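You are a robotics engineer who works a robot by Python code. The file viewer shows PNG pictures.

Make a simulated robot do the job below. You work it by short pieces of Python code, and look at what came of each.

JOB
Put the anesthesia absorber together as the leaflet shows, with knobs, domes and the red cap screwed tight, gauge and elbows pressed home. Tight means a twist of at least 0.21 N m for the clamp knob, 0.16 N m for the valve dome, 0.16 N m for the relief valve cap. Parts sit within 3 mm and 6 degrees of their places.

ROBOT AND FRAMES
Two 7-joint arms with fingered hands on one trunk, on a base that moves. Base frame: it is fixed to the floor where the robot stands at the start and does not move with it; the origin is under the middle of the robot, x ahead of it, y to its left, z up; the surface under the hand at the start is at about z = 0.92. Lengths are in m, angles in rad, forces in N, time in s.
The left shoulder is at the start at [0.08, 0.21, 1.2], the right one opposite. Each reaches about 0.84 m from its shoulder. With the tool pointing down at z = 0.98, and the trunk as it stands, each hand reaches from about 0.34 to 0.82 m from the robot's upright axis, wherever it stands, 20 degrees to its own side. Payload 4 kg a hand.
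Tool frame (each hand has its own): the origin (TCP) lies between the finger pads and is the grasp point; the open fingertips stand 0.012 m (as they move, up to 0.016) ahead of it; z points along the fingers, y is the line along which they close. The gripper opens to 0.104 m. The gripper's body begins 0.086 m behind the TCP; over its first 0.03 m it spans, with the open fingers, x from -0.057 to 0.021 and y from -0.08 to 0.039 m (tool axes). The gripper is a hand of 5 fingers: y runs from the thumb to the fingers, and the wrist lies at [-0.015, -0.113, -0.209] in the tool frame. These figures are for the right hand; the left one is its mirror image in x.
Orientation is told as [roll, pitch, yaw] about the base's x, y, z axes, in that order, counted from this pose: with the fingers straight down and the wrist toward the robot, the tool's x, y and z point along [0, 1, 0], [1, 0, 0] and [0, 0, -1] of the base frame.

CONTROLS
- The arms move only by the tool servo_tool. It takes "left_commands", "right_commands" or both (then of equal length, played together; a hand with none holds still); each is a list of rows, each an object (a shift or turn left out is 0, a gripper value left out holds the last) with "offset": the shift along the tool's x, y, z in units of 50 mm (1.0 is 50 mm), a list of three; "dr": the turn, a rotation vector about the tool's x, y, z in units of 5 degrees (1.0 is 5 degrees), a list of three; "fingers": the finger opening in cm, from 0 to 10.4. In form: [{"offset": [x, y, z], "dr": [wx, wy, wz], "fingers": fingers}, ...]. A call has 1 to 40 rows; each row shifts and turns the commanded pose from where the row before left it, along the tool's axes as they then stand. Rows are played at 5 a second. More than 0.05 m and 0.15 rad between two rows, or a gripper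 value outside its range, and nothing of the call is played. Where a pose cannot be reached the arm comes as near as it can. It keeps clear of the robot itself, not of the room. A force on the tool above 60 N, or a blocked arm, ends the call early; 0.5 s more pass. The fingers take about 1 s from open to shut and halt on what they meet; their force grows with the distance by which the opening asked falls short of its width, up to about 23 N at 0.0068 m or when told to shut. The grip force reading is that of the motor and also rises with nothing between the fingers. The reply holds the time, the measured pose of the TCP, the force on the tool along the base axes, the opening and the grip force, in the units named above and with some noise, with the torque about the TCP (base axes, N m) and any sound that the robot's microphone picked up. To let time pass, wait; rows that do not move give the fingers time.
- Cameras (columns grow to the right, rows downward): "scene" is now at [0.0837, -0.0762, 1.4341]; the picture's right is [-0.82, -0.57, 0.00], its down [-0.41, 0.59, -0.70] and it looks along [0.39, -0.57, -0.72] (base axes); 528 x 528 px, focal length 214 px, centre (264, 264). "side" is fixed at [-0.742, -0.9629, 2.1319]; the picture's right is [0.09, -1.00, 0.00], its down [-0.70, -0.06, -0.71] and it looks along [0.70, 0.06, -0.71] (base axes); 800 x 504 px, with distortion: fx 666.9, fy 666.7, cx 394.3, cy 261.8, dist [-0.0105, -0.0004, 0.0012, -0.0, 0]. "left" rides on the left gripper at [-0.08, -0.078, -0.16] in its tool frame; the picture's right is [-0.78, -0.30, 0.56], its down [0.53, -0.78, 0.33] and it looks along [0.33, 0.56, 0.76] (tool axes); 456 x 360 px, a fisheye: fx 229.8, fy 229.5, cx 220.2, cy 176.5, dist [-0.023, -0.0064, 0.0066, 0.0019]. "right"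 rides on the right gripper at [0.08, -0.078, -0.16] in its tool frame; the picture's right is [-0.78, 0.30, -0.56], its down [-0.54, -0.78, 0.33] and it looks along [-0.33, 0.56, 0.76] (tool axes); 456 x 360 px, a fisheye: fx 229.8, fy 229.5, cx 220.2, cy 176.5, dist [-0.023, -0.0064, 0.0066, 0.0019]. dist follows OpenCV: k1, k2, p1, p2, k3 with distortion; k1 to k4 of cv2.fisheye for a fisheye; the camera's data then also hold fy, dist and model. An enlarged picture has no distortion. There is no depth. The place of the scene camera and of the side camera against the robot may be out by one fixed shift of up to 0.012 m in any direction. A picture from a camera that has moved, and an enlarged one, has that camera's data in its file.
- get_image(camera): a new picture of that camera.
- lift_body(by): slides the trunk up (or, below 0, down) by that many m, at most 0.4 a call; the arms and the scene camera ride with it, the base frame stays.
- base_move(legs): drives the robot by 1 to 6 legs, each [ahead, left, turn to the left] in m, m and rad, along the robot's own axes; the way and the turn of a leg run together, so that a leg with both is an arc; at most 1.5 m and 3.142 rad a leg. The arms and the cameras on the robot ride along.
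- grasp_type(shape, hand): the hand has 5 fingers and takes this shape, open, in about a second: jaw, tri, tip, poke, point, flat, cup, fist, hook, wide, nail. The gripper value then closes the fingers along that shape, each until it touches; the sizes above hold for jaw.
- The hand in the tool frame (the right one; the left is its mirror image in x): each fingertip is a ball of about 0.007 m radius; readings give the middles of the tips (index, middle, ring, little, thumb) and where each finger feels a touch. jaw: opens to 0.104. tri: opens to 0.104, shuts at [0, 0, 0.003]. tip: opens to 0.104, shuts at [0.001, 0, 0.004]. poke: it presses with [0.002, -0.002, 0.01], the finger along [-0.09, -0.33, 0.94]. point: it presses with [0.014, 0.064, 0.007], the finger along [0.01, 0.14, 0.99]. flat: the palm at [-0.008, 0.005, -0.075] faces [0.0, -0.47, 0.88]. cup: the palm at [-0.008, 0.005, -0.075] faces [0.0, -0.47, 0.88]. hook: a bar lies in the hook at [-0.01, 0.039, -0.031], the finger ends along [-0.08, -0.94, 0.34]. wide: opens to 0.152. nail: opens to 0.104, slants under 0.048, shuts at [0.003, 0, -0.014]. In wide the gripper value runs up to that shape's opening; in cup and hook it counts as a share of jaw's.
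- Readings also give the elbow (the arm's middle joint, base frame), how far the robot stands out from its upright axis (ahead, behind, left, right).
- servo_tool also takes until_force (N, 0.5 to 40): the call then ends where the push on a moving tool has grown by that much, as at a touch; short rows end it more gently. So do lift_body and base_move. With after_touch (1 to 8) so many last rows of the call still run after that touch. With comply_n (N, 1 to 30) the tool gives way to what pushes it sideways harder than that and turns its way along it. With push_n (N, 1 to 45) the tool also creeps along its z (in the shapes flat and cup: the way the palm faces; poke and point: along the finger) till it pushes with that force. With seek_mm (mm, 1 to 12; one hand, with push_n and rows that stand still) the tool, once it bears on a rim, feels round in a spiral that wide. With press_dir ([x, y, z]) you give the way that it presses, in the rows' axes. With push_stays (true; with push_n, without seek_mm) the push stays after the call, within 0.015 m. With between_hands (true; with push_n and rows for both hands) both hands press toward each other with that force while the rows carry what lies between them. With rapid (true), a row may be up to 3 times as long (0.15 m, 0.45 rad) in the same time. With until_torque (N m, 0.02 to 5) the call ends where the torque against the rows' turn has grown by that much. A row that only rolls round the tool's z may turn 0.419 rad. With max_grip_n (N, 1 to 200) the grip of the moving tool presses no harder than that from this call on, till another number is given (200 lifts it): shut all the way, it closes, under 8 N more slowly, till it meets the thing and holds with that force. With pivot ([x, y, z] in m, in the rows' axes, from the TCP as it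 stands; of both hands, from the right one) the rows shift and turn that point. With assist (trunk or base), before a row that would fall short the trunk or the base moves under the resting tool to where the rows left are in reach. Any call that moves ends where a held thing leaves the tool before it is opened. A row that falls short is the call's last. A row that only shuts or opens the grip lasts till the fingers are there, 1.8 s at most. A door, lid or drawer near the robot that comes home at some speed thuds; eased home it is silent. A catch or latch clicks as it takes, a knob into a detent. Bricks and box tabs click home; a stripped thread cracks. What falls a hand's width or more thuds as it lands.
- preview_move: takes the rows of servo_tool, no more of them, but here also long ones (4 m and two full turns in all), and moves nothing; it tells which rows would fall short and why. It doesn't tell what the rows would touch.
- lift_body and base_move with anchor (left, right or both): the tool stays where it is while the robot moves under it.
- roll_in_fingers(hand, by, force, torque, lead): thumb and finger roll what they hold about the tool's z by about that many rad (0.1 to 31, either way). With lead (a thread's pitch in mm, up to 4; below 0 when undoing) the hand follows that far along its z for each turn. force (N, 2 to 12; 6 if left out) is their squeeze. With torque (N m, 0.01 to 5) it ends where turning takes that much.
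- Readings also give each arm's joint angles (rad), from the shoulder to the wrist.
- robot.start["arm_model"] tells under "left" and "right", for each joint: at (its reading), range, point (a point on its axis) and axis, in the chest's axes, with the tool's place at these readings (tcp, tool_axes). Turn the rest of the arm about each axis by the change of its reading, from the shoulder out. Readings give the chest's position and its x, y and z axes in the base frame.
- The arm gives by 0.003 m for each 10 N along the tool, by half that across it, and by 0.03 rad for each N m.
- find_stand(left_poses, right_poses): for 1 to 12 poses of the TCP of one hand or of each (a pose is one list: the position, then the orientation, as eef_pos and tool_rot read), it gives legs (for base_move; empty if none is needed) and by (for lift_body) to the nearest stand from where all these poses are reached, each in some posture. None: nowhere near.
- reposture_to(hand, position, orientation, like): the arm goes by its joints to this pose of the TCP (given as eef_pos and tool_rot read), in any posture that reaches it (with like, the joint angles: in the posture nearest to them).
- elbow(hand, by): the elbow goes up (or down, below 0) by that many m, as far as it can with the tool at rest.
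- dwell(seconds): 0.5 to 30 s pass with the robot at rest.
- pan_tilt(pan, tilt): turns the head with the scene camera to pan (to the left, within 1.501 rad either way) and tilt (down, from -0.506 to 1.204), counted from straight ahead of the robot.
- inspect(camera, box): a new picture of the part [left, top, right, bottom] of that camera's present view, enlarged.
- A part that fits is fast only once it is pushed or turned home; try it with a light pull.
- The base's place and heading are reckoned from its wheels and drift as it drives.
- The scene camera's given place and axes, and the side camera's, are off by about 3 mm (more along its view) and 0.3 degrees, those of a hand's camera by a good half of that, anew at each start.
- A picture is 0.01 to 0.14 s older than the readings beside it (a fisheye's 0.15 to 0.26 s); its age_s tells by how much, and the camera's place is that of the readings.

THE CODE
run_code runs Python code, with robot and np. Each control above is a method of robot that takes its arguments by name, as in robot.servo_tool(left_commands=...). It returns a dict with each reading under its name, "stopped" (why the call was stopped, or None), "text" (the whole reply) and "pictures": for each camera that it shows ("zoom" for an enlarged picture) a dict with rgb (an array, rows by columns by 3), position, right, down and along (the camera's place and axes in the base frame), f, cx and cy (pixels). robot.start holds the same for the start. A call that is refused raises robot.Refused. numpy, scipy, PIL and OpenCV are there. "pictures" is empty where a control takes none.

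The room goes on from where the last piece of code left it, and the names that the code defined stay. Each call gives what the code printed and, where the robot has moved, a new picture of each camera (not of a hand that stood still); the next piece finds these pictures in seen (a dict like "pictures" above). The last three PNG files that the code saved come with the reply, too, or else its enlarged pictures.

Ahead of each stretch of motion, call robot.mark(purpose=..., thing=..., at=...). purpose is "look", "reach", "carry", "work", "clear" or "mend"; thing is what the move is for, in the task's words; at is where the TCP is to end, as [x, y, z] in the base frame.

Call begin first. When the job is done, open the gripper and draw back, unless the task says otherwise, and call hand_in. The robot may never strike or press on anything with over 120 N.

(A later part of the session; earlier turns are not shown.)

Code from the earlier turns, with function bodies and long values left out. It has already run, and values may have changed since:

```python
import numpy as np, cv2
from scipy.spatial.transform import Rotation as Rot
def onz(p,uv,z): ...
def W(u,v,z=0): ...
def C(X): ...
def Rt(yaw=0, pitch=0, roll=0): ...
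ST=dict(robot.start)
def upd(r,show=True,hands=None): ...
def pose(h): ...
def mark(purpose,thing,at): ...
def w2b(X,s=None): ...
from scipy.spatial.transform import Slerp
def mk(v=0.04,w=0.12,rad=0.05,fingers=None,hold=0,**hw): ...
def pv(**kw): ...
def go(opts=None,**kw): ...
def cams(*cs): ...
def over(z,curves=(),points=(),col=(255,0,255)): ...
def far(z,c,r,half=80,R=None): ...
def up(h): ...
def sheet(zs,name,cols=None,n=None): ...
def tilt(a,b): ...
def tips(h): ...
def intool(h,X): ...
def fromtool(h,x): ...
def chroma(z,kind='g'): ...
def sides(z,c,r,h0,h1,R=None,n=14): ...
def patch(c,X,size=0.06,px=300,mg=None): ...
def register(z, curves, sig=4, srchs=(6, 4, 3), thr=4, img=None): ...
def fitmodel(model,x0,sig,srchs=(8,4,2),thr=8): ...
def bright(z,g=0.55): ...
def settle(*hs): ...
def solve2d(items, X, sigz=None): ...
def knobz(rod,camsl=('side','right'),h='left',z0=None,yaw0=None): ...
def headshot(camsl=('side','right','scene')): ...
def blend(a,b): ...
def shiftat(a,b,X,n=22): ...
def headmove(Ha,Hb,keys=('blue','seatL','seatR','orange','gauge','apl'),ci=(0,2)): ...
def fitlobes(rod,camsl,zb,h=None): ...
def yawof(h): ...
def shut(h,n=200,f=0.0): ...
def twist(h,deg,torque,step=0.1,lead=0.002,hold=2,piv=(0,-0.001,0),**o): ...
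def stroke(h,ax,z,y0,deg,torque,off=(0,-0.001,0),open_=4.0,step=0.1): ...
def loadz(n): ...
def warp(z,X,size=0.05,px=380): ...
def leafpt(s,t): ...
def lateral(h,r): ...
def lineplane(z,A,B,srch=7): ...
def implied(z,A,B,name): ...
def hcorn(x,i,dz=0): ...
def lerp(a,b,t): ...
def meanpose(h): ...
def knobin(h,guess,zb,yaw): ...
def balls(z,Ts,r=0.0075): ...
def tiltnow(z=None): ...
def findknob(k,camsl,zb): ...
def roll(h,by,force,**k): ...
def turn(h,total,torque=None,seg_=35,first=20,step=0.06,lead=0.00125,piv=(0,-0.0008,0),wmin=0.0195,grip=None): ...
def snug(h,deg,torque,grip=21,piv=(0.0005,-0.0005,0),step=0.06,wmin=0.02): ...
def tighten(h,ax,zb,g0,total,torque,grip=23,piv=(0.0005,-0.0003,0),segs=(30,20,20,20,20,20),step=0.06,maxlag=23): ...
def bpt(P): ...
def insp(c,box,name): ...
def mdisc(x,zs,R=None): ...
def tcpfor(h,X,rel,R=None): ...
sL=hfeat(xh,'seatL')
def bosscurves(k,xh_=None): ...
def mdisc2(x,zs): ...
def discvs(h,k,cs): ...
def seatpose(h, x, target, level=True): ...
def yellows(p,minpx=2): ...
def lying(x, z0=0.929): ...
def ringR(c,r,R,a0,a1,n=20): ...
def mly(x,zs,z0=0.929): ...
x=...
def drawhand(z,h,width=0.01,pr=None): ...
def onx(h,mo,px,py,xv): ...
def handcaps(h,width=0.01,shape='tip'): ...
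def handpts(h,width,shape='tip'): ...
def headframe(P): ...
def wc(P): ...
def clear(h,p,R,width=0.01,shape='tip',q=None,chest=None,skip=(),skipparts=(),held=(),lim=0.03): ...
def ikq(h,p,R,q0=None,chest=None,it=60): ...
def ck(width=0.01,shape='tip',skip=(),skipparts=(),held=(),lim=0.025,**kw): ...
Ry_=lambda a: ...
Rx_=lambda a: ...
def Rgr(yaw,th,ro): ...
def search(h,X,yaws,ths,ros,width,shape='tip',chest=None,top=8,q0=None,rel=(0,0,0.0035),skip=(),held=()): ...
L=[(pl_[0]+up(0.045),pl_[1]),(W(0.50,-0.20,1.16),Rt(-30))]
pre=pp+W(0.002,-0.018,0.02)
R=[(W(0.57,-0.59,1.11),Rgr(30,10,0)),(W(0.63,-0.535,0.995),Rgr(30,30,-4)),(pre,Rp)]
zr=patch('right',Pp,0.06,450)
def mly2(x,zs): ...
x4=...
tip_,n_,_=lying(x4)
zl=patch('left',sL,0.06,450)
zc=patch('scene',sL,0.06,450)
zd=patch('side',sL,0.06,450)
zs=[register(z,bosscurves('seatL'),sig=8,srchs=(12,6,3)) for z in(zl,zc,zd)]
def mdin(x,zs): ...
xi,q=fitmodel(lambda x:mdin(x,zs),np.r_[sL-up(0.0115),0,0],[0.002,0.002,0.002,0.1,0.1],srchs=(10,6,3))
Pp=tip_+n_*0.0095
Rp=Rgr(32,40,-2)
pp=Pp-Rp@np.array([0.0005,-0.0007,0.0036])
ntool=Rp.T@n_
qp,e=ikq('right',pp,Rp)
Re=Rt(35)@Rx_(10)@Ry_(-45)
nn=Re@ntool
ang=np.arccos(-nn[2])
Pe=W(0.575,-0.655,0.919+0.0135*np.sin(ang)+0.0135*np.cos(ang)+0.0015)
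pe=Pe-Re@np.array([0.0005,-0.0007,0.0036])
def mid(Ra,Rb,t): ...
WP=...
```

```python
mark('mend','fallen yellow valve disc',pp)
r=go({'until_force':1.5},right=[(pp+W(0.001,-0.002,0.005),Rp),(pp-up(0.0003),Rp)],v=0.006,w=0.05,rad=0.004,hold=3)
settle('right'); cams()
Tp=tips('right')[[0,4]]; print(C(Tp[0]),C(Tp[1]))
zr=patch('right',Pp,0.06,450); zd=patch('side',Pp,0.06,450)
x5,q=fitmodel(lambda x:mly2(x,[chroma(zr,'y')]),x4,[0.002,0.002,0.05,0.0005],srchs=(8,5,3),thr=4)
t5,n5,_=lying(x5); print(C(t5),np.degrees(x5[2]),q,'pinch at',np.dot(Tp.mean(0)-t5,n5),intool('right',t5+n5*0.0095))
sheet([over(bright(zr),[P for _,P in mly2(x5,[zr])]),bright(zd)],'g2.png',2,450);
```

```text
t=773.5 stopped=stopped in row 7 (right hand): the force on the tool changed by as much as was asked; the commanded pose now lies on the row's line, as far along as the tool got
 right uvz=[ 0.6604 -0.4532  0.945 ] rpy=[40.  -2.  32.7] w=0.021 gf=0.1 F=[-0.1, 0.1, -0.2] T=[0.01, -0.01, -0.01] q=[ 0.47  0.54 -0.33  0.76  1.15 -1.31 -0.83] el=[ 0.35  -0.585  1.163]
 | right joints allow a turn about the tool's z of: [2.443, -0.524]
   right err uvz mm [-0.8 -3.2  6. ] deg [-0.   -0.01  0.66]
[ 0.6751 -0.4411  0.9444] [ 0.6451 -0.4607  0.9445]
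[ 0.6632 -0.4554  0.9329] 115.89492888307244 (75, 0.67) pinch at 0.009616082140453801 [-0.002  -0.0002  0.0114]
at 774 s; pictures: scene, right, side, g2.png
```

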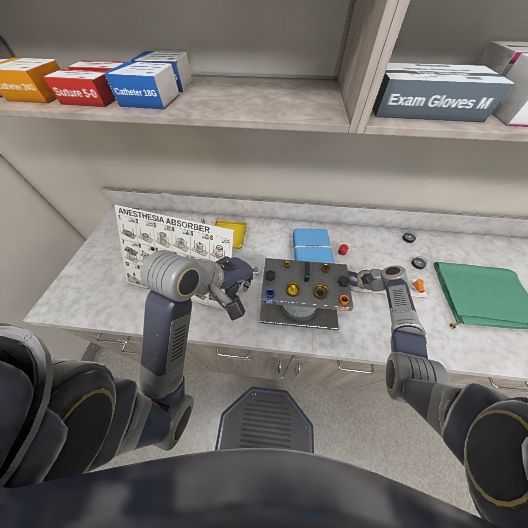

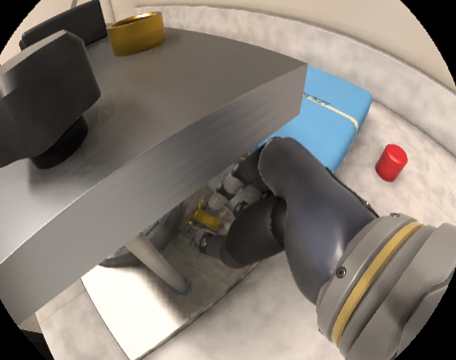

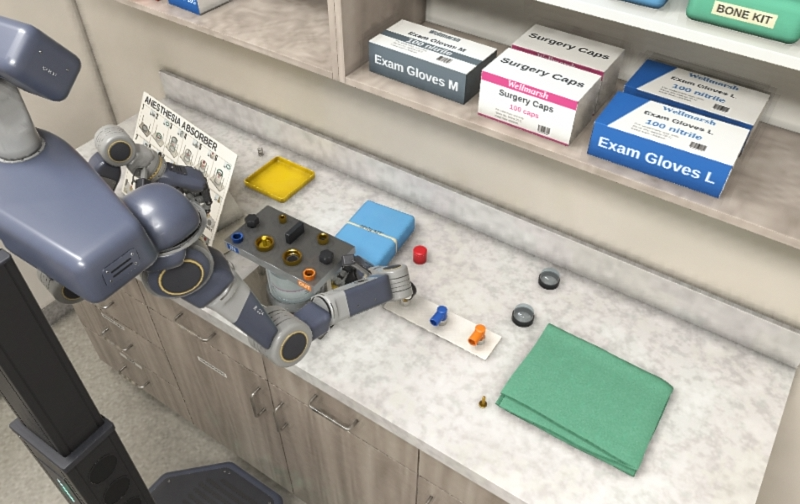

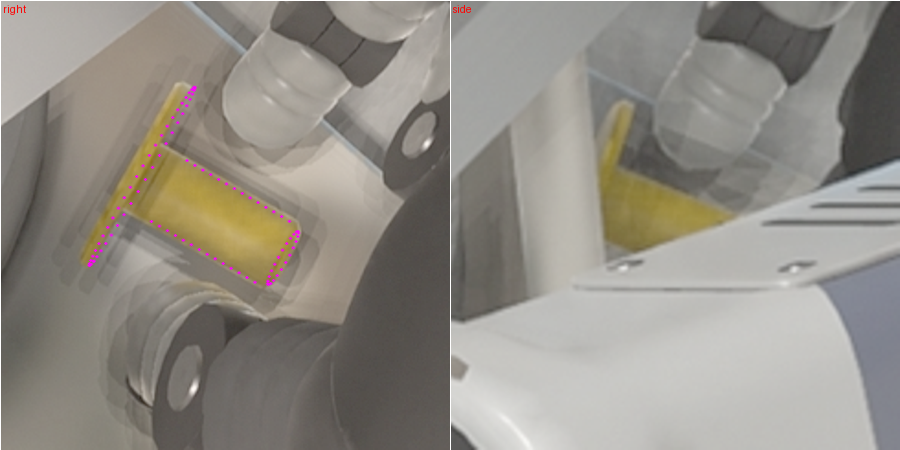

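```python
print(r['text'][:900])
p_,R_=pose('right'); print(sorted(clear('right',p_,R_,0.021,'tip',ST['right_joint angles']).items(),key=lambda t:t[1])[:10])
Xc=fromtool('right',[0.083,-0.083,-0.168]); Xg=w2b(W(0.716,-0.617,0.98))
sheet([bright(patch('side',Xg,0.2,500)),bright(patch('side',Xc,0.16,500)),bright(patch('scene',Xc,0.16,500)),bright(patch('scene',Xg,0.25,500)),bright(patch('left',Xc,0.2,500))],'g2.png',3,500);
```

```text
clock: 773.5
left_eef_pos: [0.3381, -0.4183, 1.1584]
left_tool_rot: [0.003, 0.001, -1.034]
left_wrist_force: [0.0, 1.2, 0.4]
left_wrist_torque: [0.01, -0.01, 0.02]
left_gripper_width: 0.0153
left_gripper_force: 0.0
left_shape: tip
left_fingertips: [[-0.0014, 0.0155, 0.0036], [0.0088, -0.0042, -0.0485], [0.025, -0.0066, -0.0555], [0.0364, -0.0083, -0.0609], [0.0002, -0.016, 0.0032]]
left_joint angles: [0.023, 0.106, -0.215, 2.316, 0.243, -1.796, -0.234]
left_elbow: [0.1499, -0.1932, 1.1284]
right_eef_pos: [0.3544, -0.7183, 0.945]
right_tool_rot: [0.698, -0.035, 0.059]
right_wrist_force: [-0.1, 0.1, -0.2]
right_wrist_torque: [0.01, -0.01, -0.01]
right_gripper_width: 0.021
right_gripper_force: 0.1
right_shape: tip
right_fingertips: [[0.0001, 0.0168, 0.0041], [-0.0087, -0.0034, -0.0481], [-0.0256, -0.0082, -0.0553], [-0.0364, -0.0087, -0.062], [0.0008, -0.019, 0.0029]]
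right_joint angles: [0
[(('plate', 'tips'), 0.0079), (('knobR', 'camera'), 0.0177), (('counter', 'tips'), 0.0179), (('plate', 'curl'), 0.018), (('plate', 'index'), 0.0183), (('plate', 'thumb'), 0.0194), (('can', 'tips'), 0.0195), (('counter', 'curl'), 0.0198), (('gauge', 'palm'), 0.0211), (('head', 'palm'), 0.0249)]
at 774 s; pictures: g2.png
```

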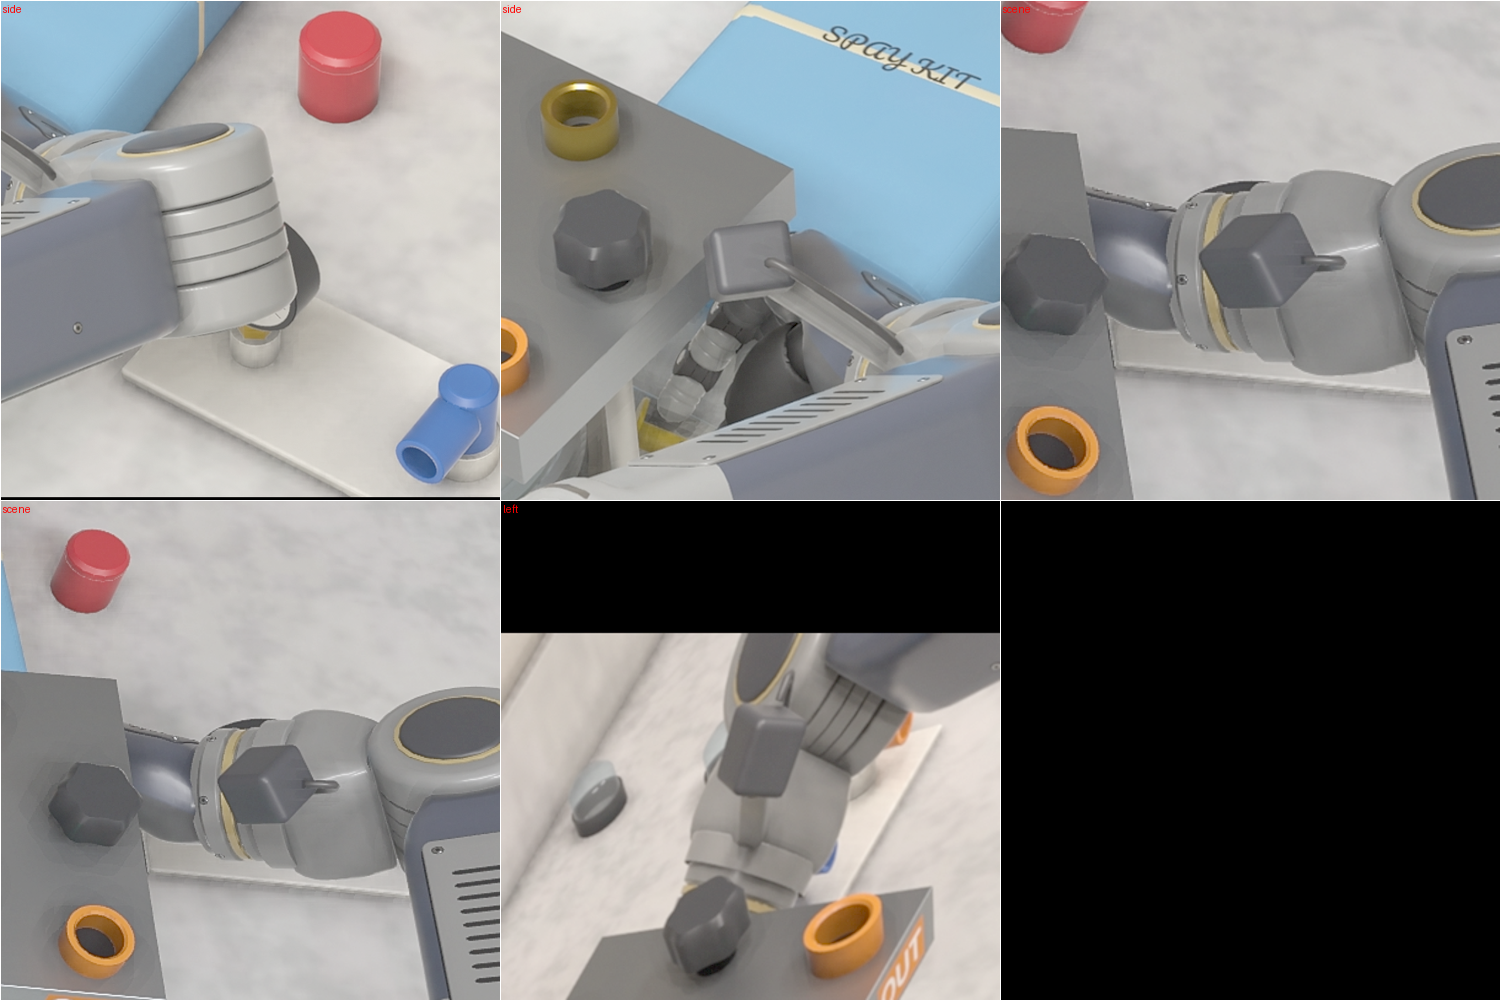

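```python
Pp=t5+n5*0.0095; pp=Pp-Rp@np.array([0.0005,-0.0007,0.0036])
r=go({'until_force':3},right=[(pp,Rp)],v=0.003,w=0.05,hold=3)
settle('right'); cams()
Tp=tips('right')[[0,4]]; print(C(Tp[0]),C(Tp[1]))
zr=patch('right',Pp,0.06,450); zd=patch('side',Pp,0.06,450)
x5,q=fitmodel(lambda x:mly2(x,[chroma(zr,'y')]),x5,[0.002,0.002,0.05,0.0005],srchs=(8,5,3),thr=4)
t5,n5,_=lying(x5); print(C(t5),np.degrees(x5[2]),q,'pinch at',np.dot(Tp.mean(0)-t5,n5),intool('right',t5+n5*0.0095))
sheet([over(bright(zr),[P for _,P in mly2(x5,[zr])]),bright(zd)],'g2.png',2,450);
```

```text
t=774.6 stopped=stopped in row 3 (right hand): the force on the tool changed by as much as was asked; the commanded pose now lies on the row's line, as far along as the tool got
 right uvz=[ 0.6608 -0.4528  0.9449] rpy=[40.  -1.8 32.2] w=0.0215 gf=0.0 F=[-0.6, 0.5, 1.8] T=[-0.02, 0.05, -0.01] q=[ 0.47  0.53 -0.33  0.76  1.15 -1.3  -0.83] el=[ 0.352 -0.585  1.163]
 | right_touch: [-, -, -, -, [-0.0066, -0.0215, 0.011]]
 | right joints allow a turn about the tool's z of: [2.443, -0.524]
   right err uvz mm [-0.6 -3.2  5.6] deg [-0.09  0.14  0.2 ]
[ 0.6755 -0.4413  0.9431] [ 0.6453 -0.4606  0.9433]
[ 0.6631 -0.4558  0.9329] 116.99838608049603 (72, 0.46) pinch at 0.00920624072135518 [-0.0012 -0.0008  0.0104]
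at 775 s; pictures: scene, side, g2.png
```

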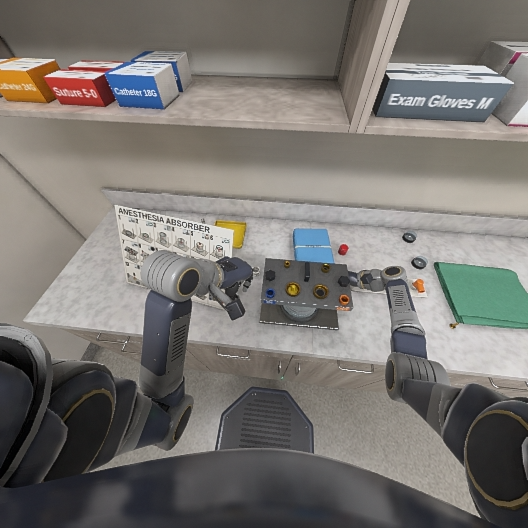

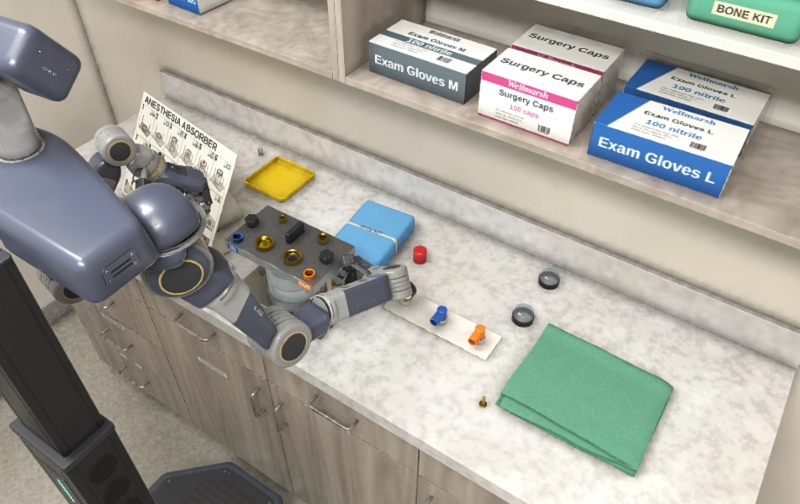

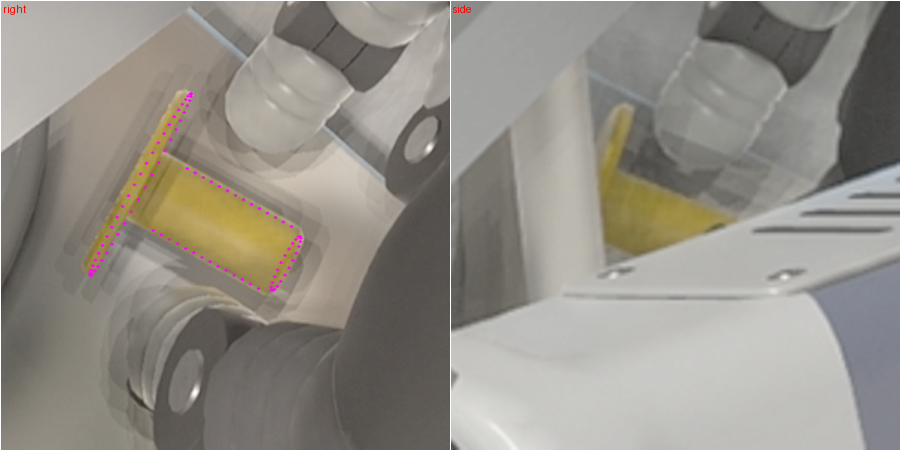

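```python
p_,R_=pose('right'); ctr=np.array([0.0005,-0.0007,0.0036]); Xc0=p_+R_@ctr
zpl=fromtool('right',[-0.0066,-0.0215,0.011])[2]; print('plate felt at',zpl)
x6,q=fitmodel(lambda x:[(z,P+up(zpl-0.929)) for z,P in mly2(x,[chroma(zr,'y')])],x5,[0.003,0.003,0.05,0.0005],srchs=(14,8,5,3),thr=4)
t6,n6,_=lying(x6,zpl); print(C(t6),np.degrees(x6[2]),q)
Pp=t6+n6*0.0130; print('want',C(Pp),'now',C(Xc0))
Rp=Rgr(31,40,1); Xt=Pp.copy(); Xt[2]=Xc0[2]-0.0009; pp=Xt-Rp@ctr
print(sorted(clear('right',pp,Rp,0.021,'tip',ST['right_joint angles']).items(),key=lambda t:t[1])[:6])
r=go({'until_force':5},right=[(pp,Rp)],v=0.003,w=0.04,hold=2)
settle('right'); print(C(fromtool('right',ctr)-Pp)*1000)
```

```text
plate felt at 0.9322385113346684
[ 0.6621 -0.4571  0.9362] 116.72366002556006 (76, 0.31)
want [ 0.6568 -0.4465  0.9415] now [ 0.6606 -0.4507  0.9431]
[(('plate', 'tips'), 0.0059), (('knobR', 'camera'), 0.0093), (('can', 'tips'), 0.0138), (('plate', 'curl'), 0.0141), (('plate', 'index'), 0.0145), (('counter', 'tips'), 0.0159)]
t=775.9 stopped=None
 right uvz=[ 0.6578 -0.449   0.9446] rpy=[39.8  0.9 30.9] w=0.0185 gf=0.2 F=[-0.3, -1.3, 2.8] T=[-0.02, 0.09, 0.07] q=[ 0.47  0.52 -0.34  0.81  1.11 -1.3  -0.74] el=[ 0.345 -0.582  1.161]
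 | left_mean force: [0.19, 0.03, -0.23]
 | right_mean force: [0.04, -0.58, 1.43]
 | right_touch: [-, -, -, -, [-0.0058, -0.0192, 0.0126]]
 | right joints allow a turn about the tool's z of: [2.443, -0.524]
   right err uvz mm [-1.  -0.5 -0.1] deg [-0.11 -0.16 -0.06]
[-0.3135  0.2211  0.1374]
at 776 s; pictures: scene, right, side
```

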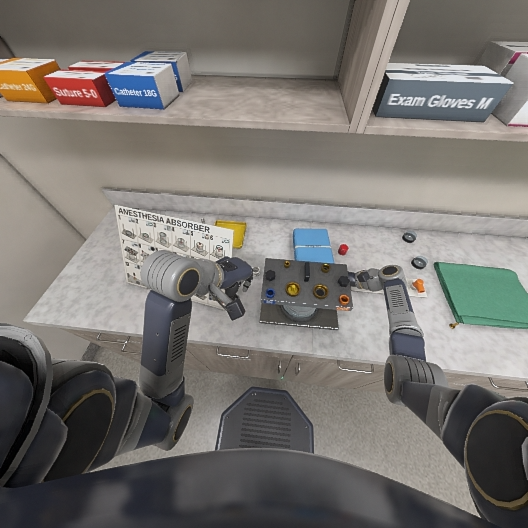

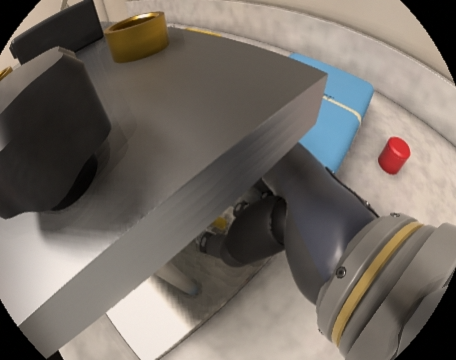

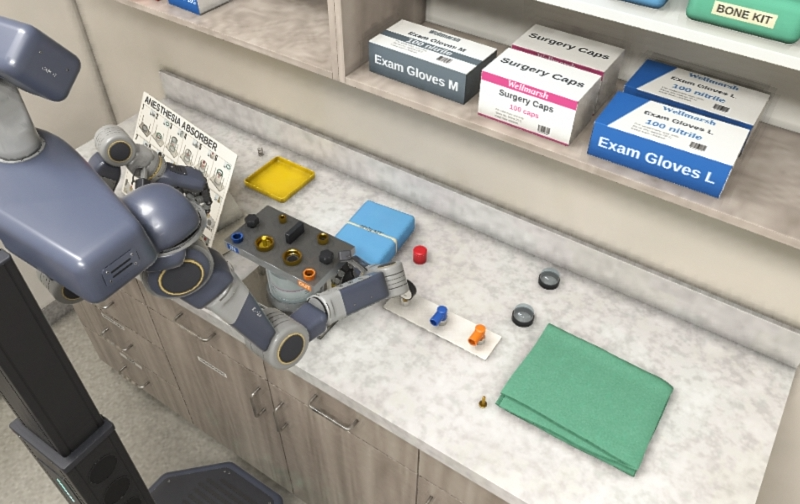

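```python
p_,Rp=pose('right'); pp=p_.copy(); ntool=Rp.T@n6
Re=Rt(33)@Rx_(8)@Ry_(-48); nn=Re@ntool; ang=np.arccos(-nn[2]); print('tilt at release',np.degrees(ang))
Pe=W(0.58,-0.655,0.919+0.0148); pe=Pe-Re@ctr
WP=[(pp+W(0.001,-0.014,0.016),Rp),(W(0.63,-0.533,0.98),mid(Rp,Re,0.08)),(W(0.59,-0.62,0.965),mid(Rp,Re,0.62)),(pe+up(0.012),Re),(pe,Re)]
ck(right=WP,width=0.009,skipparts=('tips',),held=[(ctr+ntool*0.008,0.0135)],v=0.02,w=0.06,rad=0.02,lim=0.03)
cmd,pl=mk(right=WP,v=0.03,w=0.13,rad=0.02,hold=0); print(len(cmd['right_commands']))
```

```text
tilt at release 26.705743697032666
right 32 rows ikerr 0.0000 q [ 0.84 -0.28 -0.35  1.63  0.18 -0.48 -1.55] q6min -1.50 [(('counter', 'held'), (-0.0058, 32.0)), (('can', 'held'), (-0.0004, 0.0)), (('plate', 'held'), (0.0024, 0.0)), (('knobR', 'camera'), (0.0084, 0.0)), (('counter', 'index'), (0.0091, 32.0)), (('plate', 'curl'), (0.0135, 0.0)), (('plate', 'index'), (0.014, 0.0)), (('gauge', 'palm'), (0.0157, 4.5)), (('counter', 'curl'), (0.0159, 0.0))]
17
at 776 s; pictures: none, as the robot has not moved
```

```python
mark('mend','fallen yellow valve disc',pe)
r=robot.servo_tool(right_commands=[{'fingers':0.0}],max_grip_n=3); upd(r,hands=['right'])
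w_=ST['right_gripper_width']
if 0.0055<w_<0.012:
    r=robot.servo_tool(**cmd); upd(r,hands=['right'])
    print(ST['right_fingertips'])
settle('right'); cams()
X=fromtool('right',ctr)
sheet([bright(patch(c,X,0.08,450)) for c in('right','side','scene')],'g2.png',3,450);
```

```text
t=776.6 stopped=None
 right uvz=[ 0.656  -0.448   0.9452] rpy=[39.9  0.9 30.9] w=0.0041 gf=2.1 F=[0.6, -1.6, 1.9] T=[0.02, 0.01, -0.04] q=[ 0.47  0.51 -0.34  0.81  1.11 -1.29 -0.74] el=[ 0.345 -0.582  1.161]
 | left_mean force: [-0.07, 0.14, 0.02]
 | right_mean force: [-0.13, -0.6, 1.92]
 | right_touch: [[-0.0002, 0.0054, 0.0059], -, -, -, [-0.0029, -0.0103, 0.0085]]
 | right joints allow a turn about the tool's z of: [2.443, -0.524]
at 777 s; pictures: scene, right, side, g2.png
```

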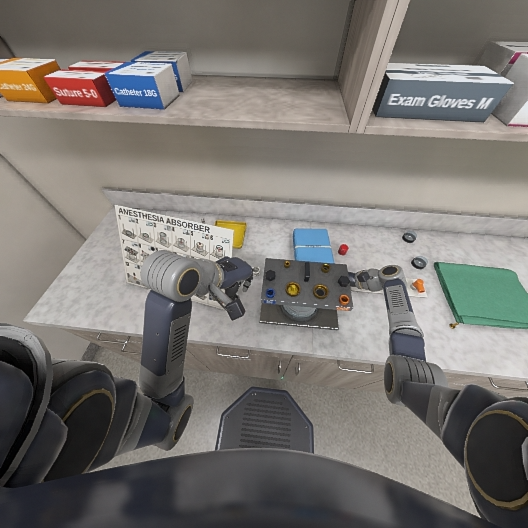

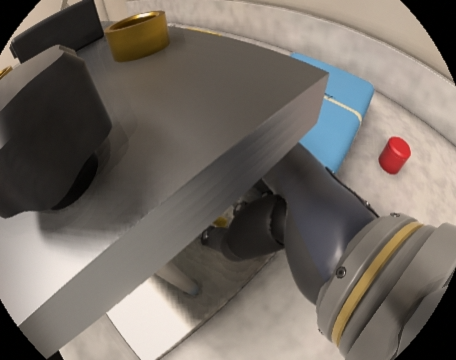

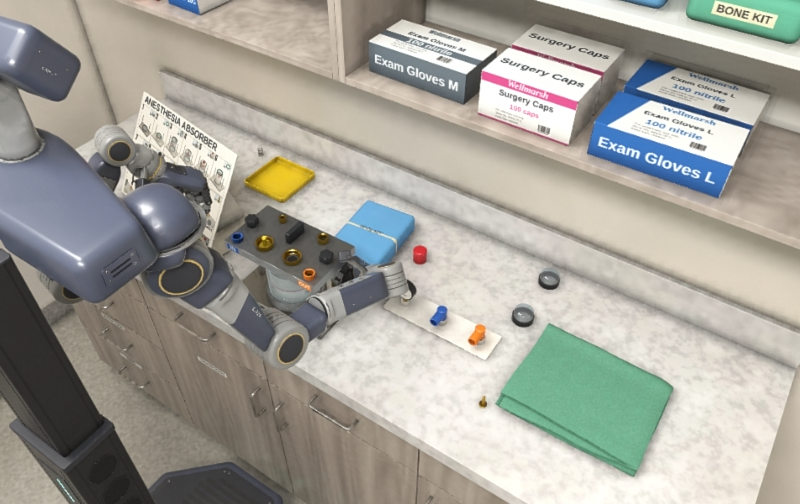

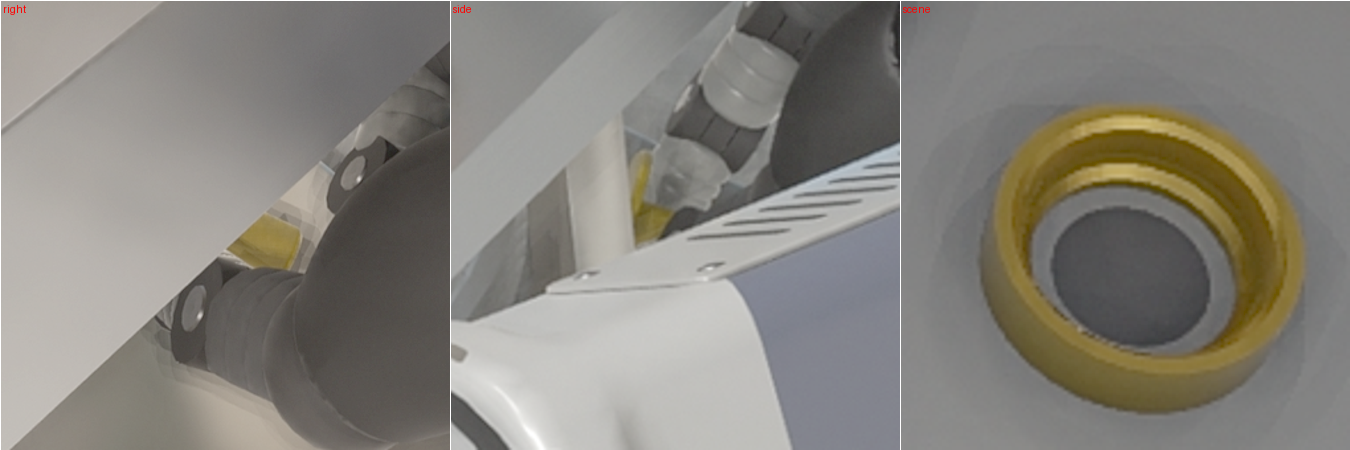

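```python
print(ST['right_fingertips']); T_=np.array(ST['right_fingertips']); print(np.linalg.norm(T_[0]-T_[4]))
rr=robot.get_image(camera='right'); print({k:v for k,v in rr.items() if 'right' in k and k!='pictures'})
```

```text
[[-0.0001, 0.012, 0.0043], [-0.0087, -0.0034, -0.0481], [-0.0256, -0.0082, -0.0553], [-0.0364, -0.0087, -0.062], [-0.0003, -0.0121, 0.0039]]
0.02410414902044874
{}
at 777 s; pictures: none, as the robot has not moved
```

```python
r=robot.servo_tool(**cmd); upd(r,hands=['right'])
T_=np.array(ST['right_fingertips']); print(np.linalg.norm(T_[0]-T_[4]))
settle('right'); cams()
X=fromtool('right',ctr); print(C(X))
sheet([bright(patch(c,X,0.08,450)) for c in('right','side','scene')],'g2.png',3,450);
```

```text
t=780.5 stopped=None
 right uvz=[ 0.5775 -0.6519  0.9366] rpy=[-47.9   8.   32.5] w=0.0062 gf=3.0 F=[-0.1, 0.7, 0.2] T=[-0.01, 0.0, -0.02] q=[ 0.84 -0.29 -0.36  1.62  0.17 -0.46 -1.54] el=[ 0.154 -0.45   1.148]
 | right_touch: [[0.0009, 0.0049, 0.0041], -, -, -, [0.0011, -0.0052, 0.0028]]
 | right joints allow a turn about the tool's z of: [1.92, -3.84]
0.021061101585624624
[ 0.5778 -0.6546  0.9341]
at 780 s; pictures: scene, right, side, g2.png
```

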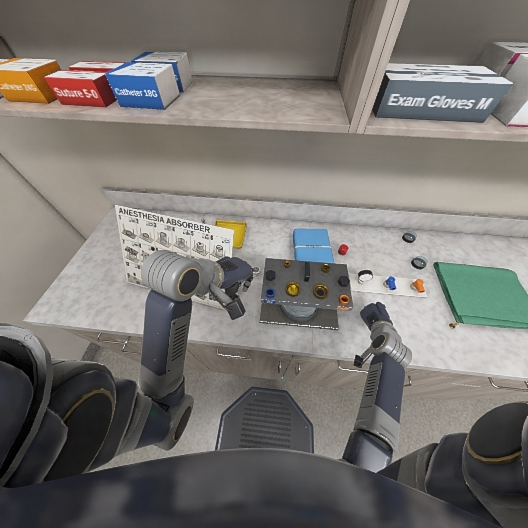

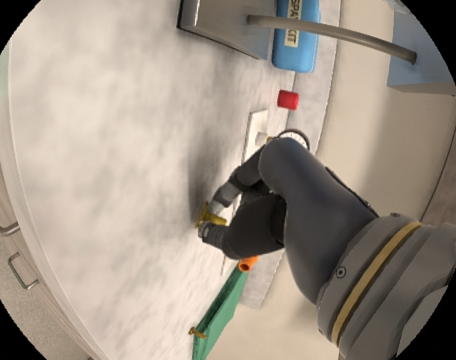

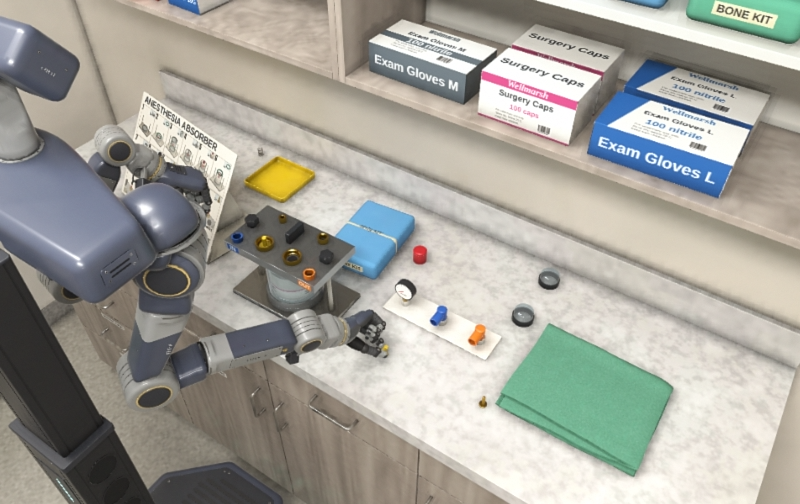

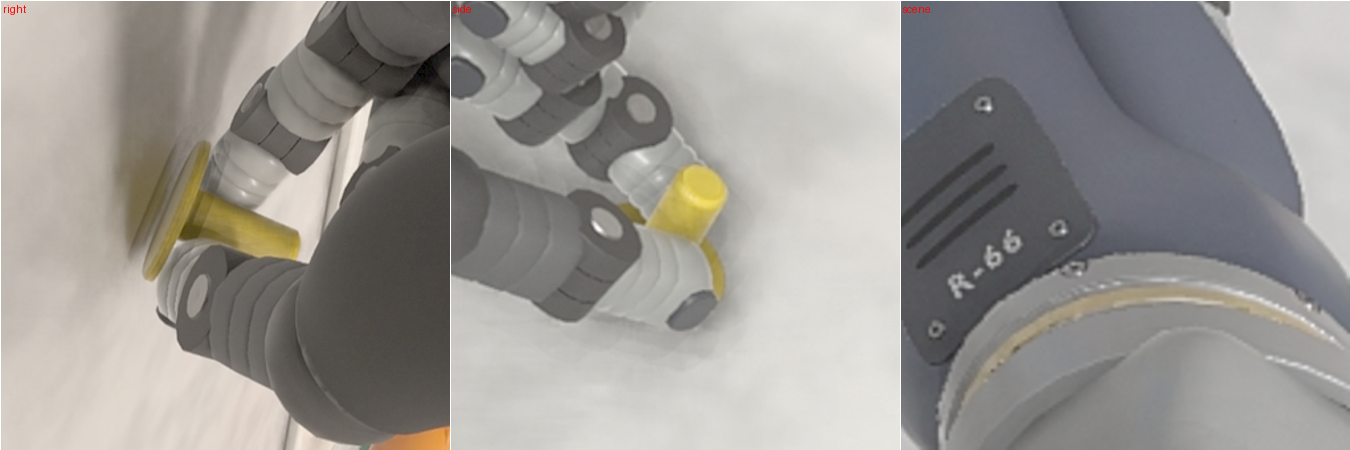

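```python
r=robot.servo_tool(right_commands=[{'fingers':2.8},{'offset':[0,0,0]}]); upd(r,hands=['right'])
settle('right'); p_,R_=pose('right')
Xd=fromtool('right',ctr)+W(0.0,0.004,0); Xd[2]=0.9425
Rg=Rt(25)
WP=[(p_+up(0.03),mid(R_,Rg,0.15)),(Xd+up(0.028),Rg)]
ck(right=WP,width=0.028,skipparts=('tips',),v=0.02,w=0.06,rad=0.02)
mark('mend','yellow valve disc',WP[-1][0])
r=go(right=WP,v=0.03,w=0.13,rad=0.02)
r=robot.grasp_type(shape='tri',hand='right'); upd(r,hands=['right'])
settle('right'); cams(); print(ST['right_fingertips'])
sheet([bright(patch(c,Xd,0.08,450)) for c in('right','side','scene')],'g2.png',3,450);
```

```text
t=782.0 stopped=None
 right uvz=[ 0.5773 -0.6517  0.9364] rpy=[-47.7   8.1  32.5] w=0.0266 gf=0.1 F=[0.0, -0.4, 0.5] T=[0.01, -0.06, 0.01] q=[ 0.84 -0.29 -0.36  1.62  0.17 -0.47 -1.54] el=[ 0.154 -0.45   1.148]
 | left_mean force: [0.09, -0.06, -0.09]
 | right_mean force: [-0.3, 0.16, 0.29]
 | right joints allow a turn about the tool's z of: [1.92, -3.84]
right 17 rows ikerr 0.0000 q [ 0.97  0.14 -0.3   1.55  0.61 -1.36 -1.09] q6min -1.36 [(('counter', 'index'), (0.0085, 0.0)), (('counter', 'thumb'), (0.0233, 0.0))]
t=784.3 stopped=None
 right uvz=[ 0.5778 -0.6508  0.9703] rpy=[-0.1 -0.2 25.2] w=0.0265 gf=0.1 F=[-0.4, 0.8, -0.4] T=[0.01, -0.02, -0.01] q=[ 0.93  0.13 -0.27  1.54  0.61 -1.35 -1.1 ] el=[ 0.238 -0.542  1.131]
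 | right joints allow a turn about the tool's z of: [4.189, -2.618]
   right err uvz mm [ 0.7 -0.9 -0.2] deg [ 0.05 -0.23  0.15]
t=785.2 stopped=None
 right uvz=[ 0.5782 -0.6507  0.9705] rpy=[-0.2 -0.2 25.2] w=0.0961 gf=0.0 F=[-0.1, -0.6, 0.2] T=[0.02, -0.01, 0.0] q=[ 0.93  0.13 -0.27  1.54  0.61 -1.35 -1.1 ] el=[ 0.238 -0.542  1.131]
[[0.0083, 0.0568, 0.0022], [-0.0107, 0.0538, 0.0059], [-0.0251, -0.0072, -0.0562], [-0.0362, -0.0083, -0.062], [0.0007, -0.0591, 0.0024]]
at 785 s; pictures: scene, right, side, g2.png
```

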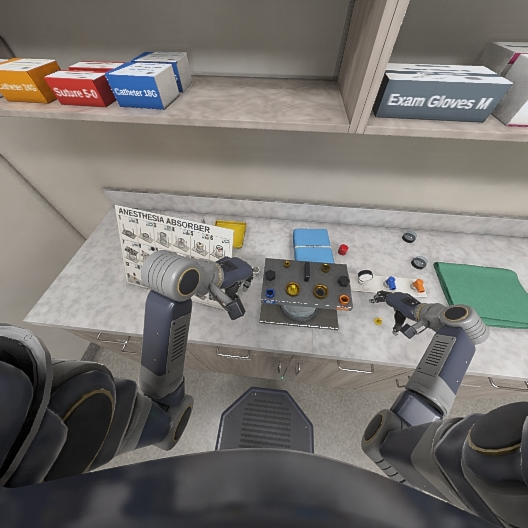

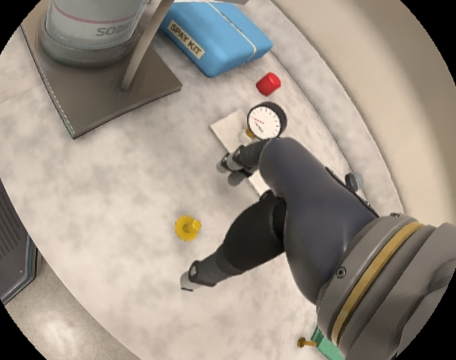

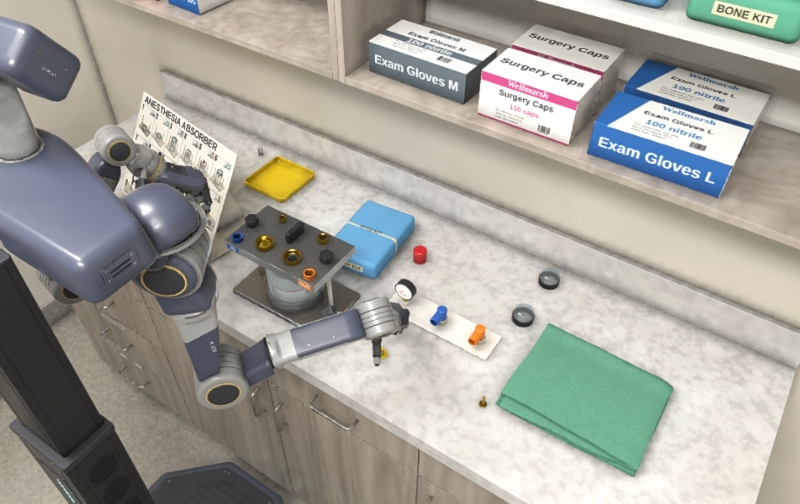

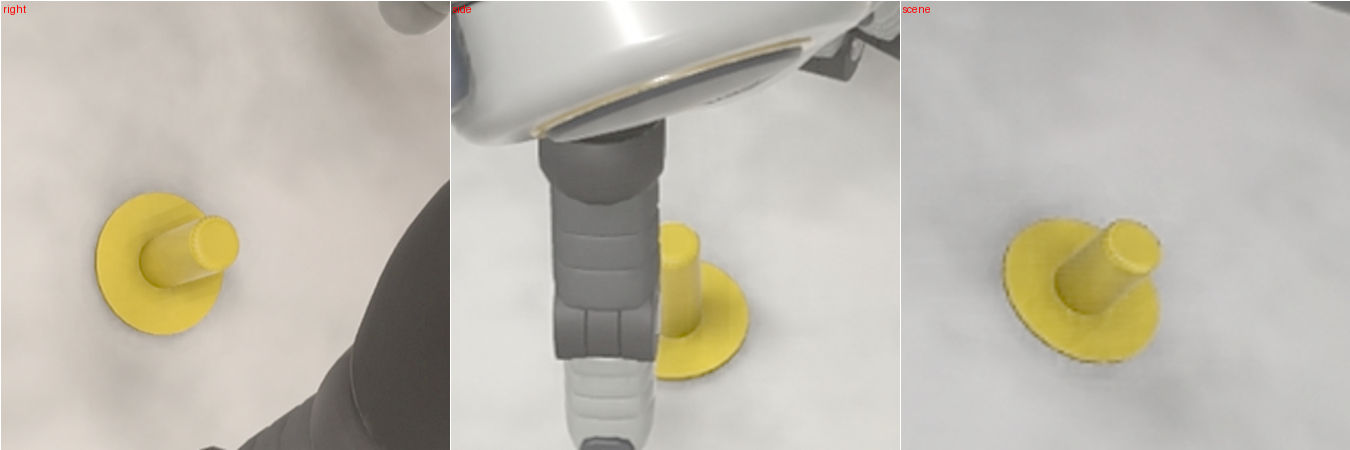

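```python
zr=patch('right',Xd,0.07,450)
X0=onz(zr,(215,247),0.9414) if False else Xd+W(-0.003,-0.002,-0.0011)
xb,q=fitmodel(lambda x:mdisc(x,[chroma(zr,'y')]),X0,[0.005,0.005,0.0003],srchs=(20,10,5,3),thr=4); print(C(xb),q,intool('right',xb))
zc=patch('scene',Xd,0.07,450); xc_,q=fitmodel(lambda x:mdisc(x,[chroma(zc,'y')]),xb,[0.005,0.005,0.0003],srchs=(12,5,3),thr=4); print(C(xc_),q)
sheet([over(zr,[P for _,P in mdisc(xb,[zr])]),over(zc,[P for _,P in mdisc(xc_,[zc])])],'g2.png',2,450)
if q[1]<1 and np.linalg.norm(xb-xc_)<0.004:
    tr=tcpfor('right',xb,[-0.0003,-0.0005,-0.0018]); mark('reach','yellow valve disc',tr)
    r=go(right=[(tr,pose('right')[1])],v=0.008,fingers=2.4,hold=2)
    settle('right'); print(intool('right',xb),ST['right_fingertips'])
```

```text
[ 0.5742 -0.6513  0.9413] (100, 0.26) [ 0.001  -0.0025  0.0281]
[ 0.5746 -0.6514  0.9413] (97, 0.33)
t=787.4 stopped=None
 right uvz=[ 0.5752 -0.6501  0.941 ] rpy=[-0.2 -0.2 25.2] w=0.0248 gf=0.2 F=[-0.5, -0.5, 0.1] T=[-0.02, 0.01, -0.02] q=[ 0.93  0.11 -0.26  1.46  0.62 -1.27 -1.16] el=[ 0.235 -0.536  1.128]
 | left_mean force: [0.35, -0.08, -0.09]
 | right_mean force: [0.21, 0.07, -0.31]
 | right joints allow a turn about the tool's z of: [3.84, -2.618]
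   right err uvz mm [0.7 0.7 1.5] deg [-0. -0.  0.]
[ 0.0008 -0.0009  0.0006] [[0.0092, 0.0191, 0.0043], [-0.0089, 0.0191, 0.0047], [-0.0251, -0.0072, -0.0562], [-0.0362, -0.0083, -0.062], [-0.0002, -0.0189, 0.002]]
at 787 s; pictures: scene, right, side, g2.png
```

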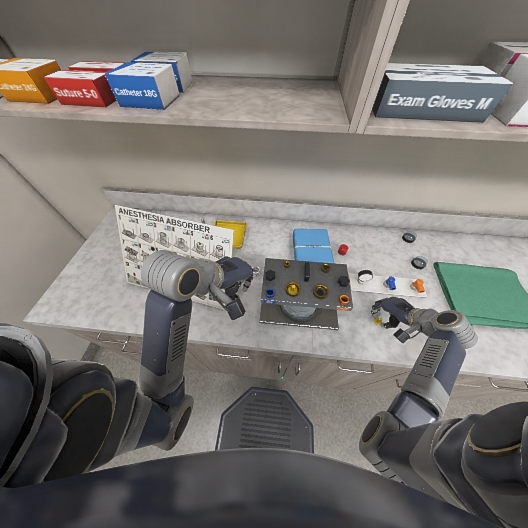

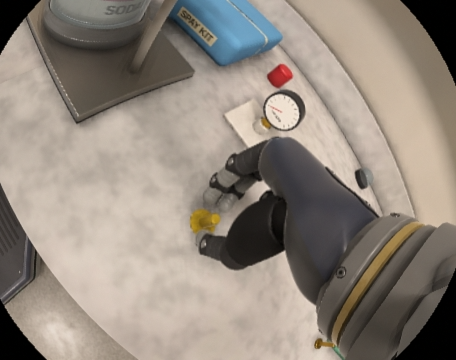

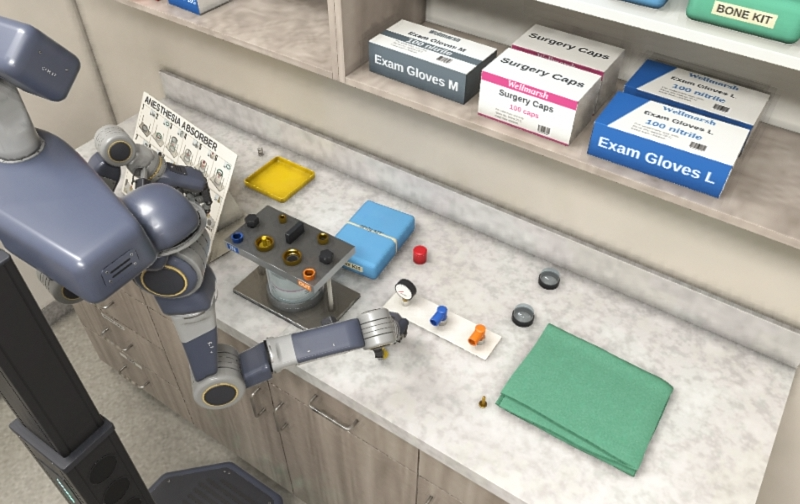

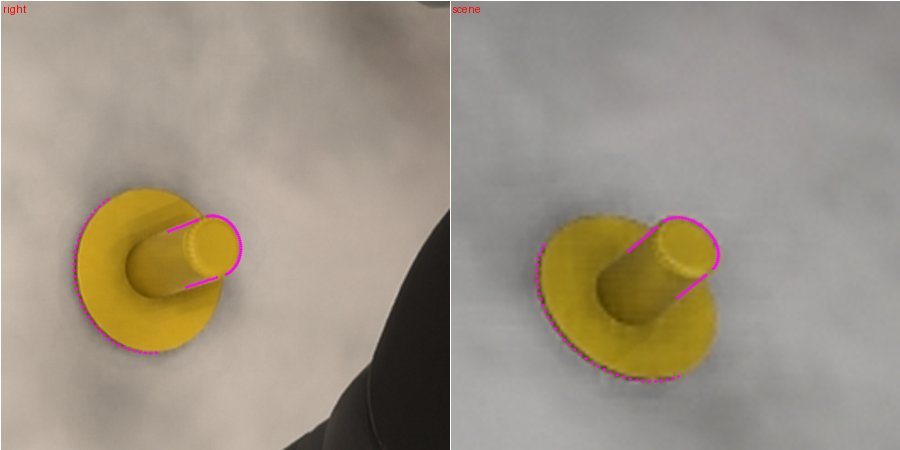

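```python
r=robot.servo_tool(right_commands=[{'offset':[0.0008/0.05,0,0.003/0.05]},{'offset':[0,0,0]},{'fingers':0.0}],max_grip_n=4); upd(r,hands=['right'])
settle('right'); print(intool('right',xb),ST['right_fingertips']); cams()
sheet([bright(patch(c,xb,0.06,450)) for c in('right','scene')],'g2.png',3,450);
```

```text
t=789.4 stopped=None
 right uvz=[ 0.575  -0.6501  0.9373] rpy=[-0.2 -0.2 25.2] w=0.004 gf=3.1 F=[-0.6, 0.4, -0.4] T=[0.0, 0.0, -0.01] q=[ 0.93  0.11 -0.26  1.45  0.62 -1.26 -1.17] el=[ 0.233 -0.532  1.128]
 | left_mean force: [-0.25, -0.34, 0.08]
 | right_mean force: [-0.28, 0.09, -0.06]
 | right_touch: [[0.0028, 0.0036, 0.0035], [-0.0045, 0.0024, 0.0038], -, -, [-0.0009, -0.006, 0.0038]]
 | right joints allow a turn about the tool's z of: [3.665, -2.618]
[ 0.0005 -0.0014 -0.0033] [[0.0075, 0.0056, 0.003], [-0.0083, 0.0066, 0.004], [-0.0255, -0.0069, -0.0569], [-0.036, -0.0093, -0.0638], [0.0011, -0.012, 0.0028]]
at 789 s; pictures: scene, right, side, g2.png
```

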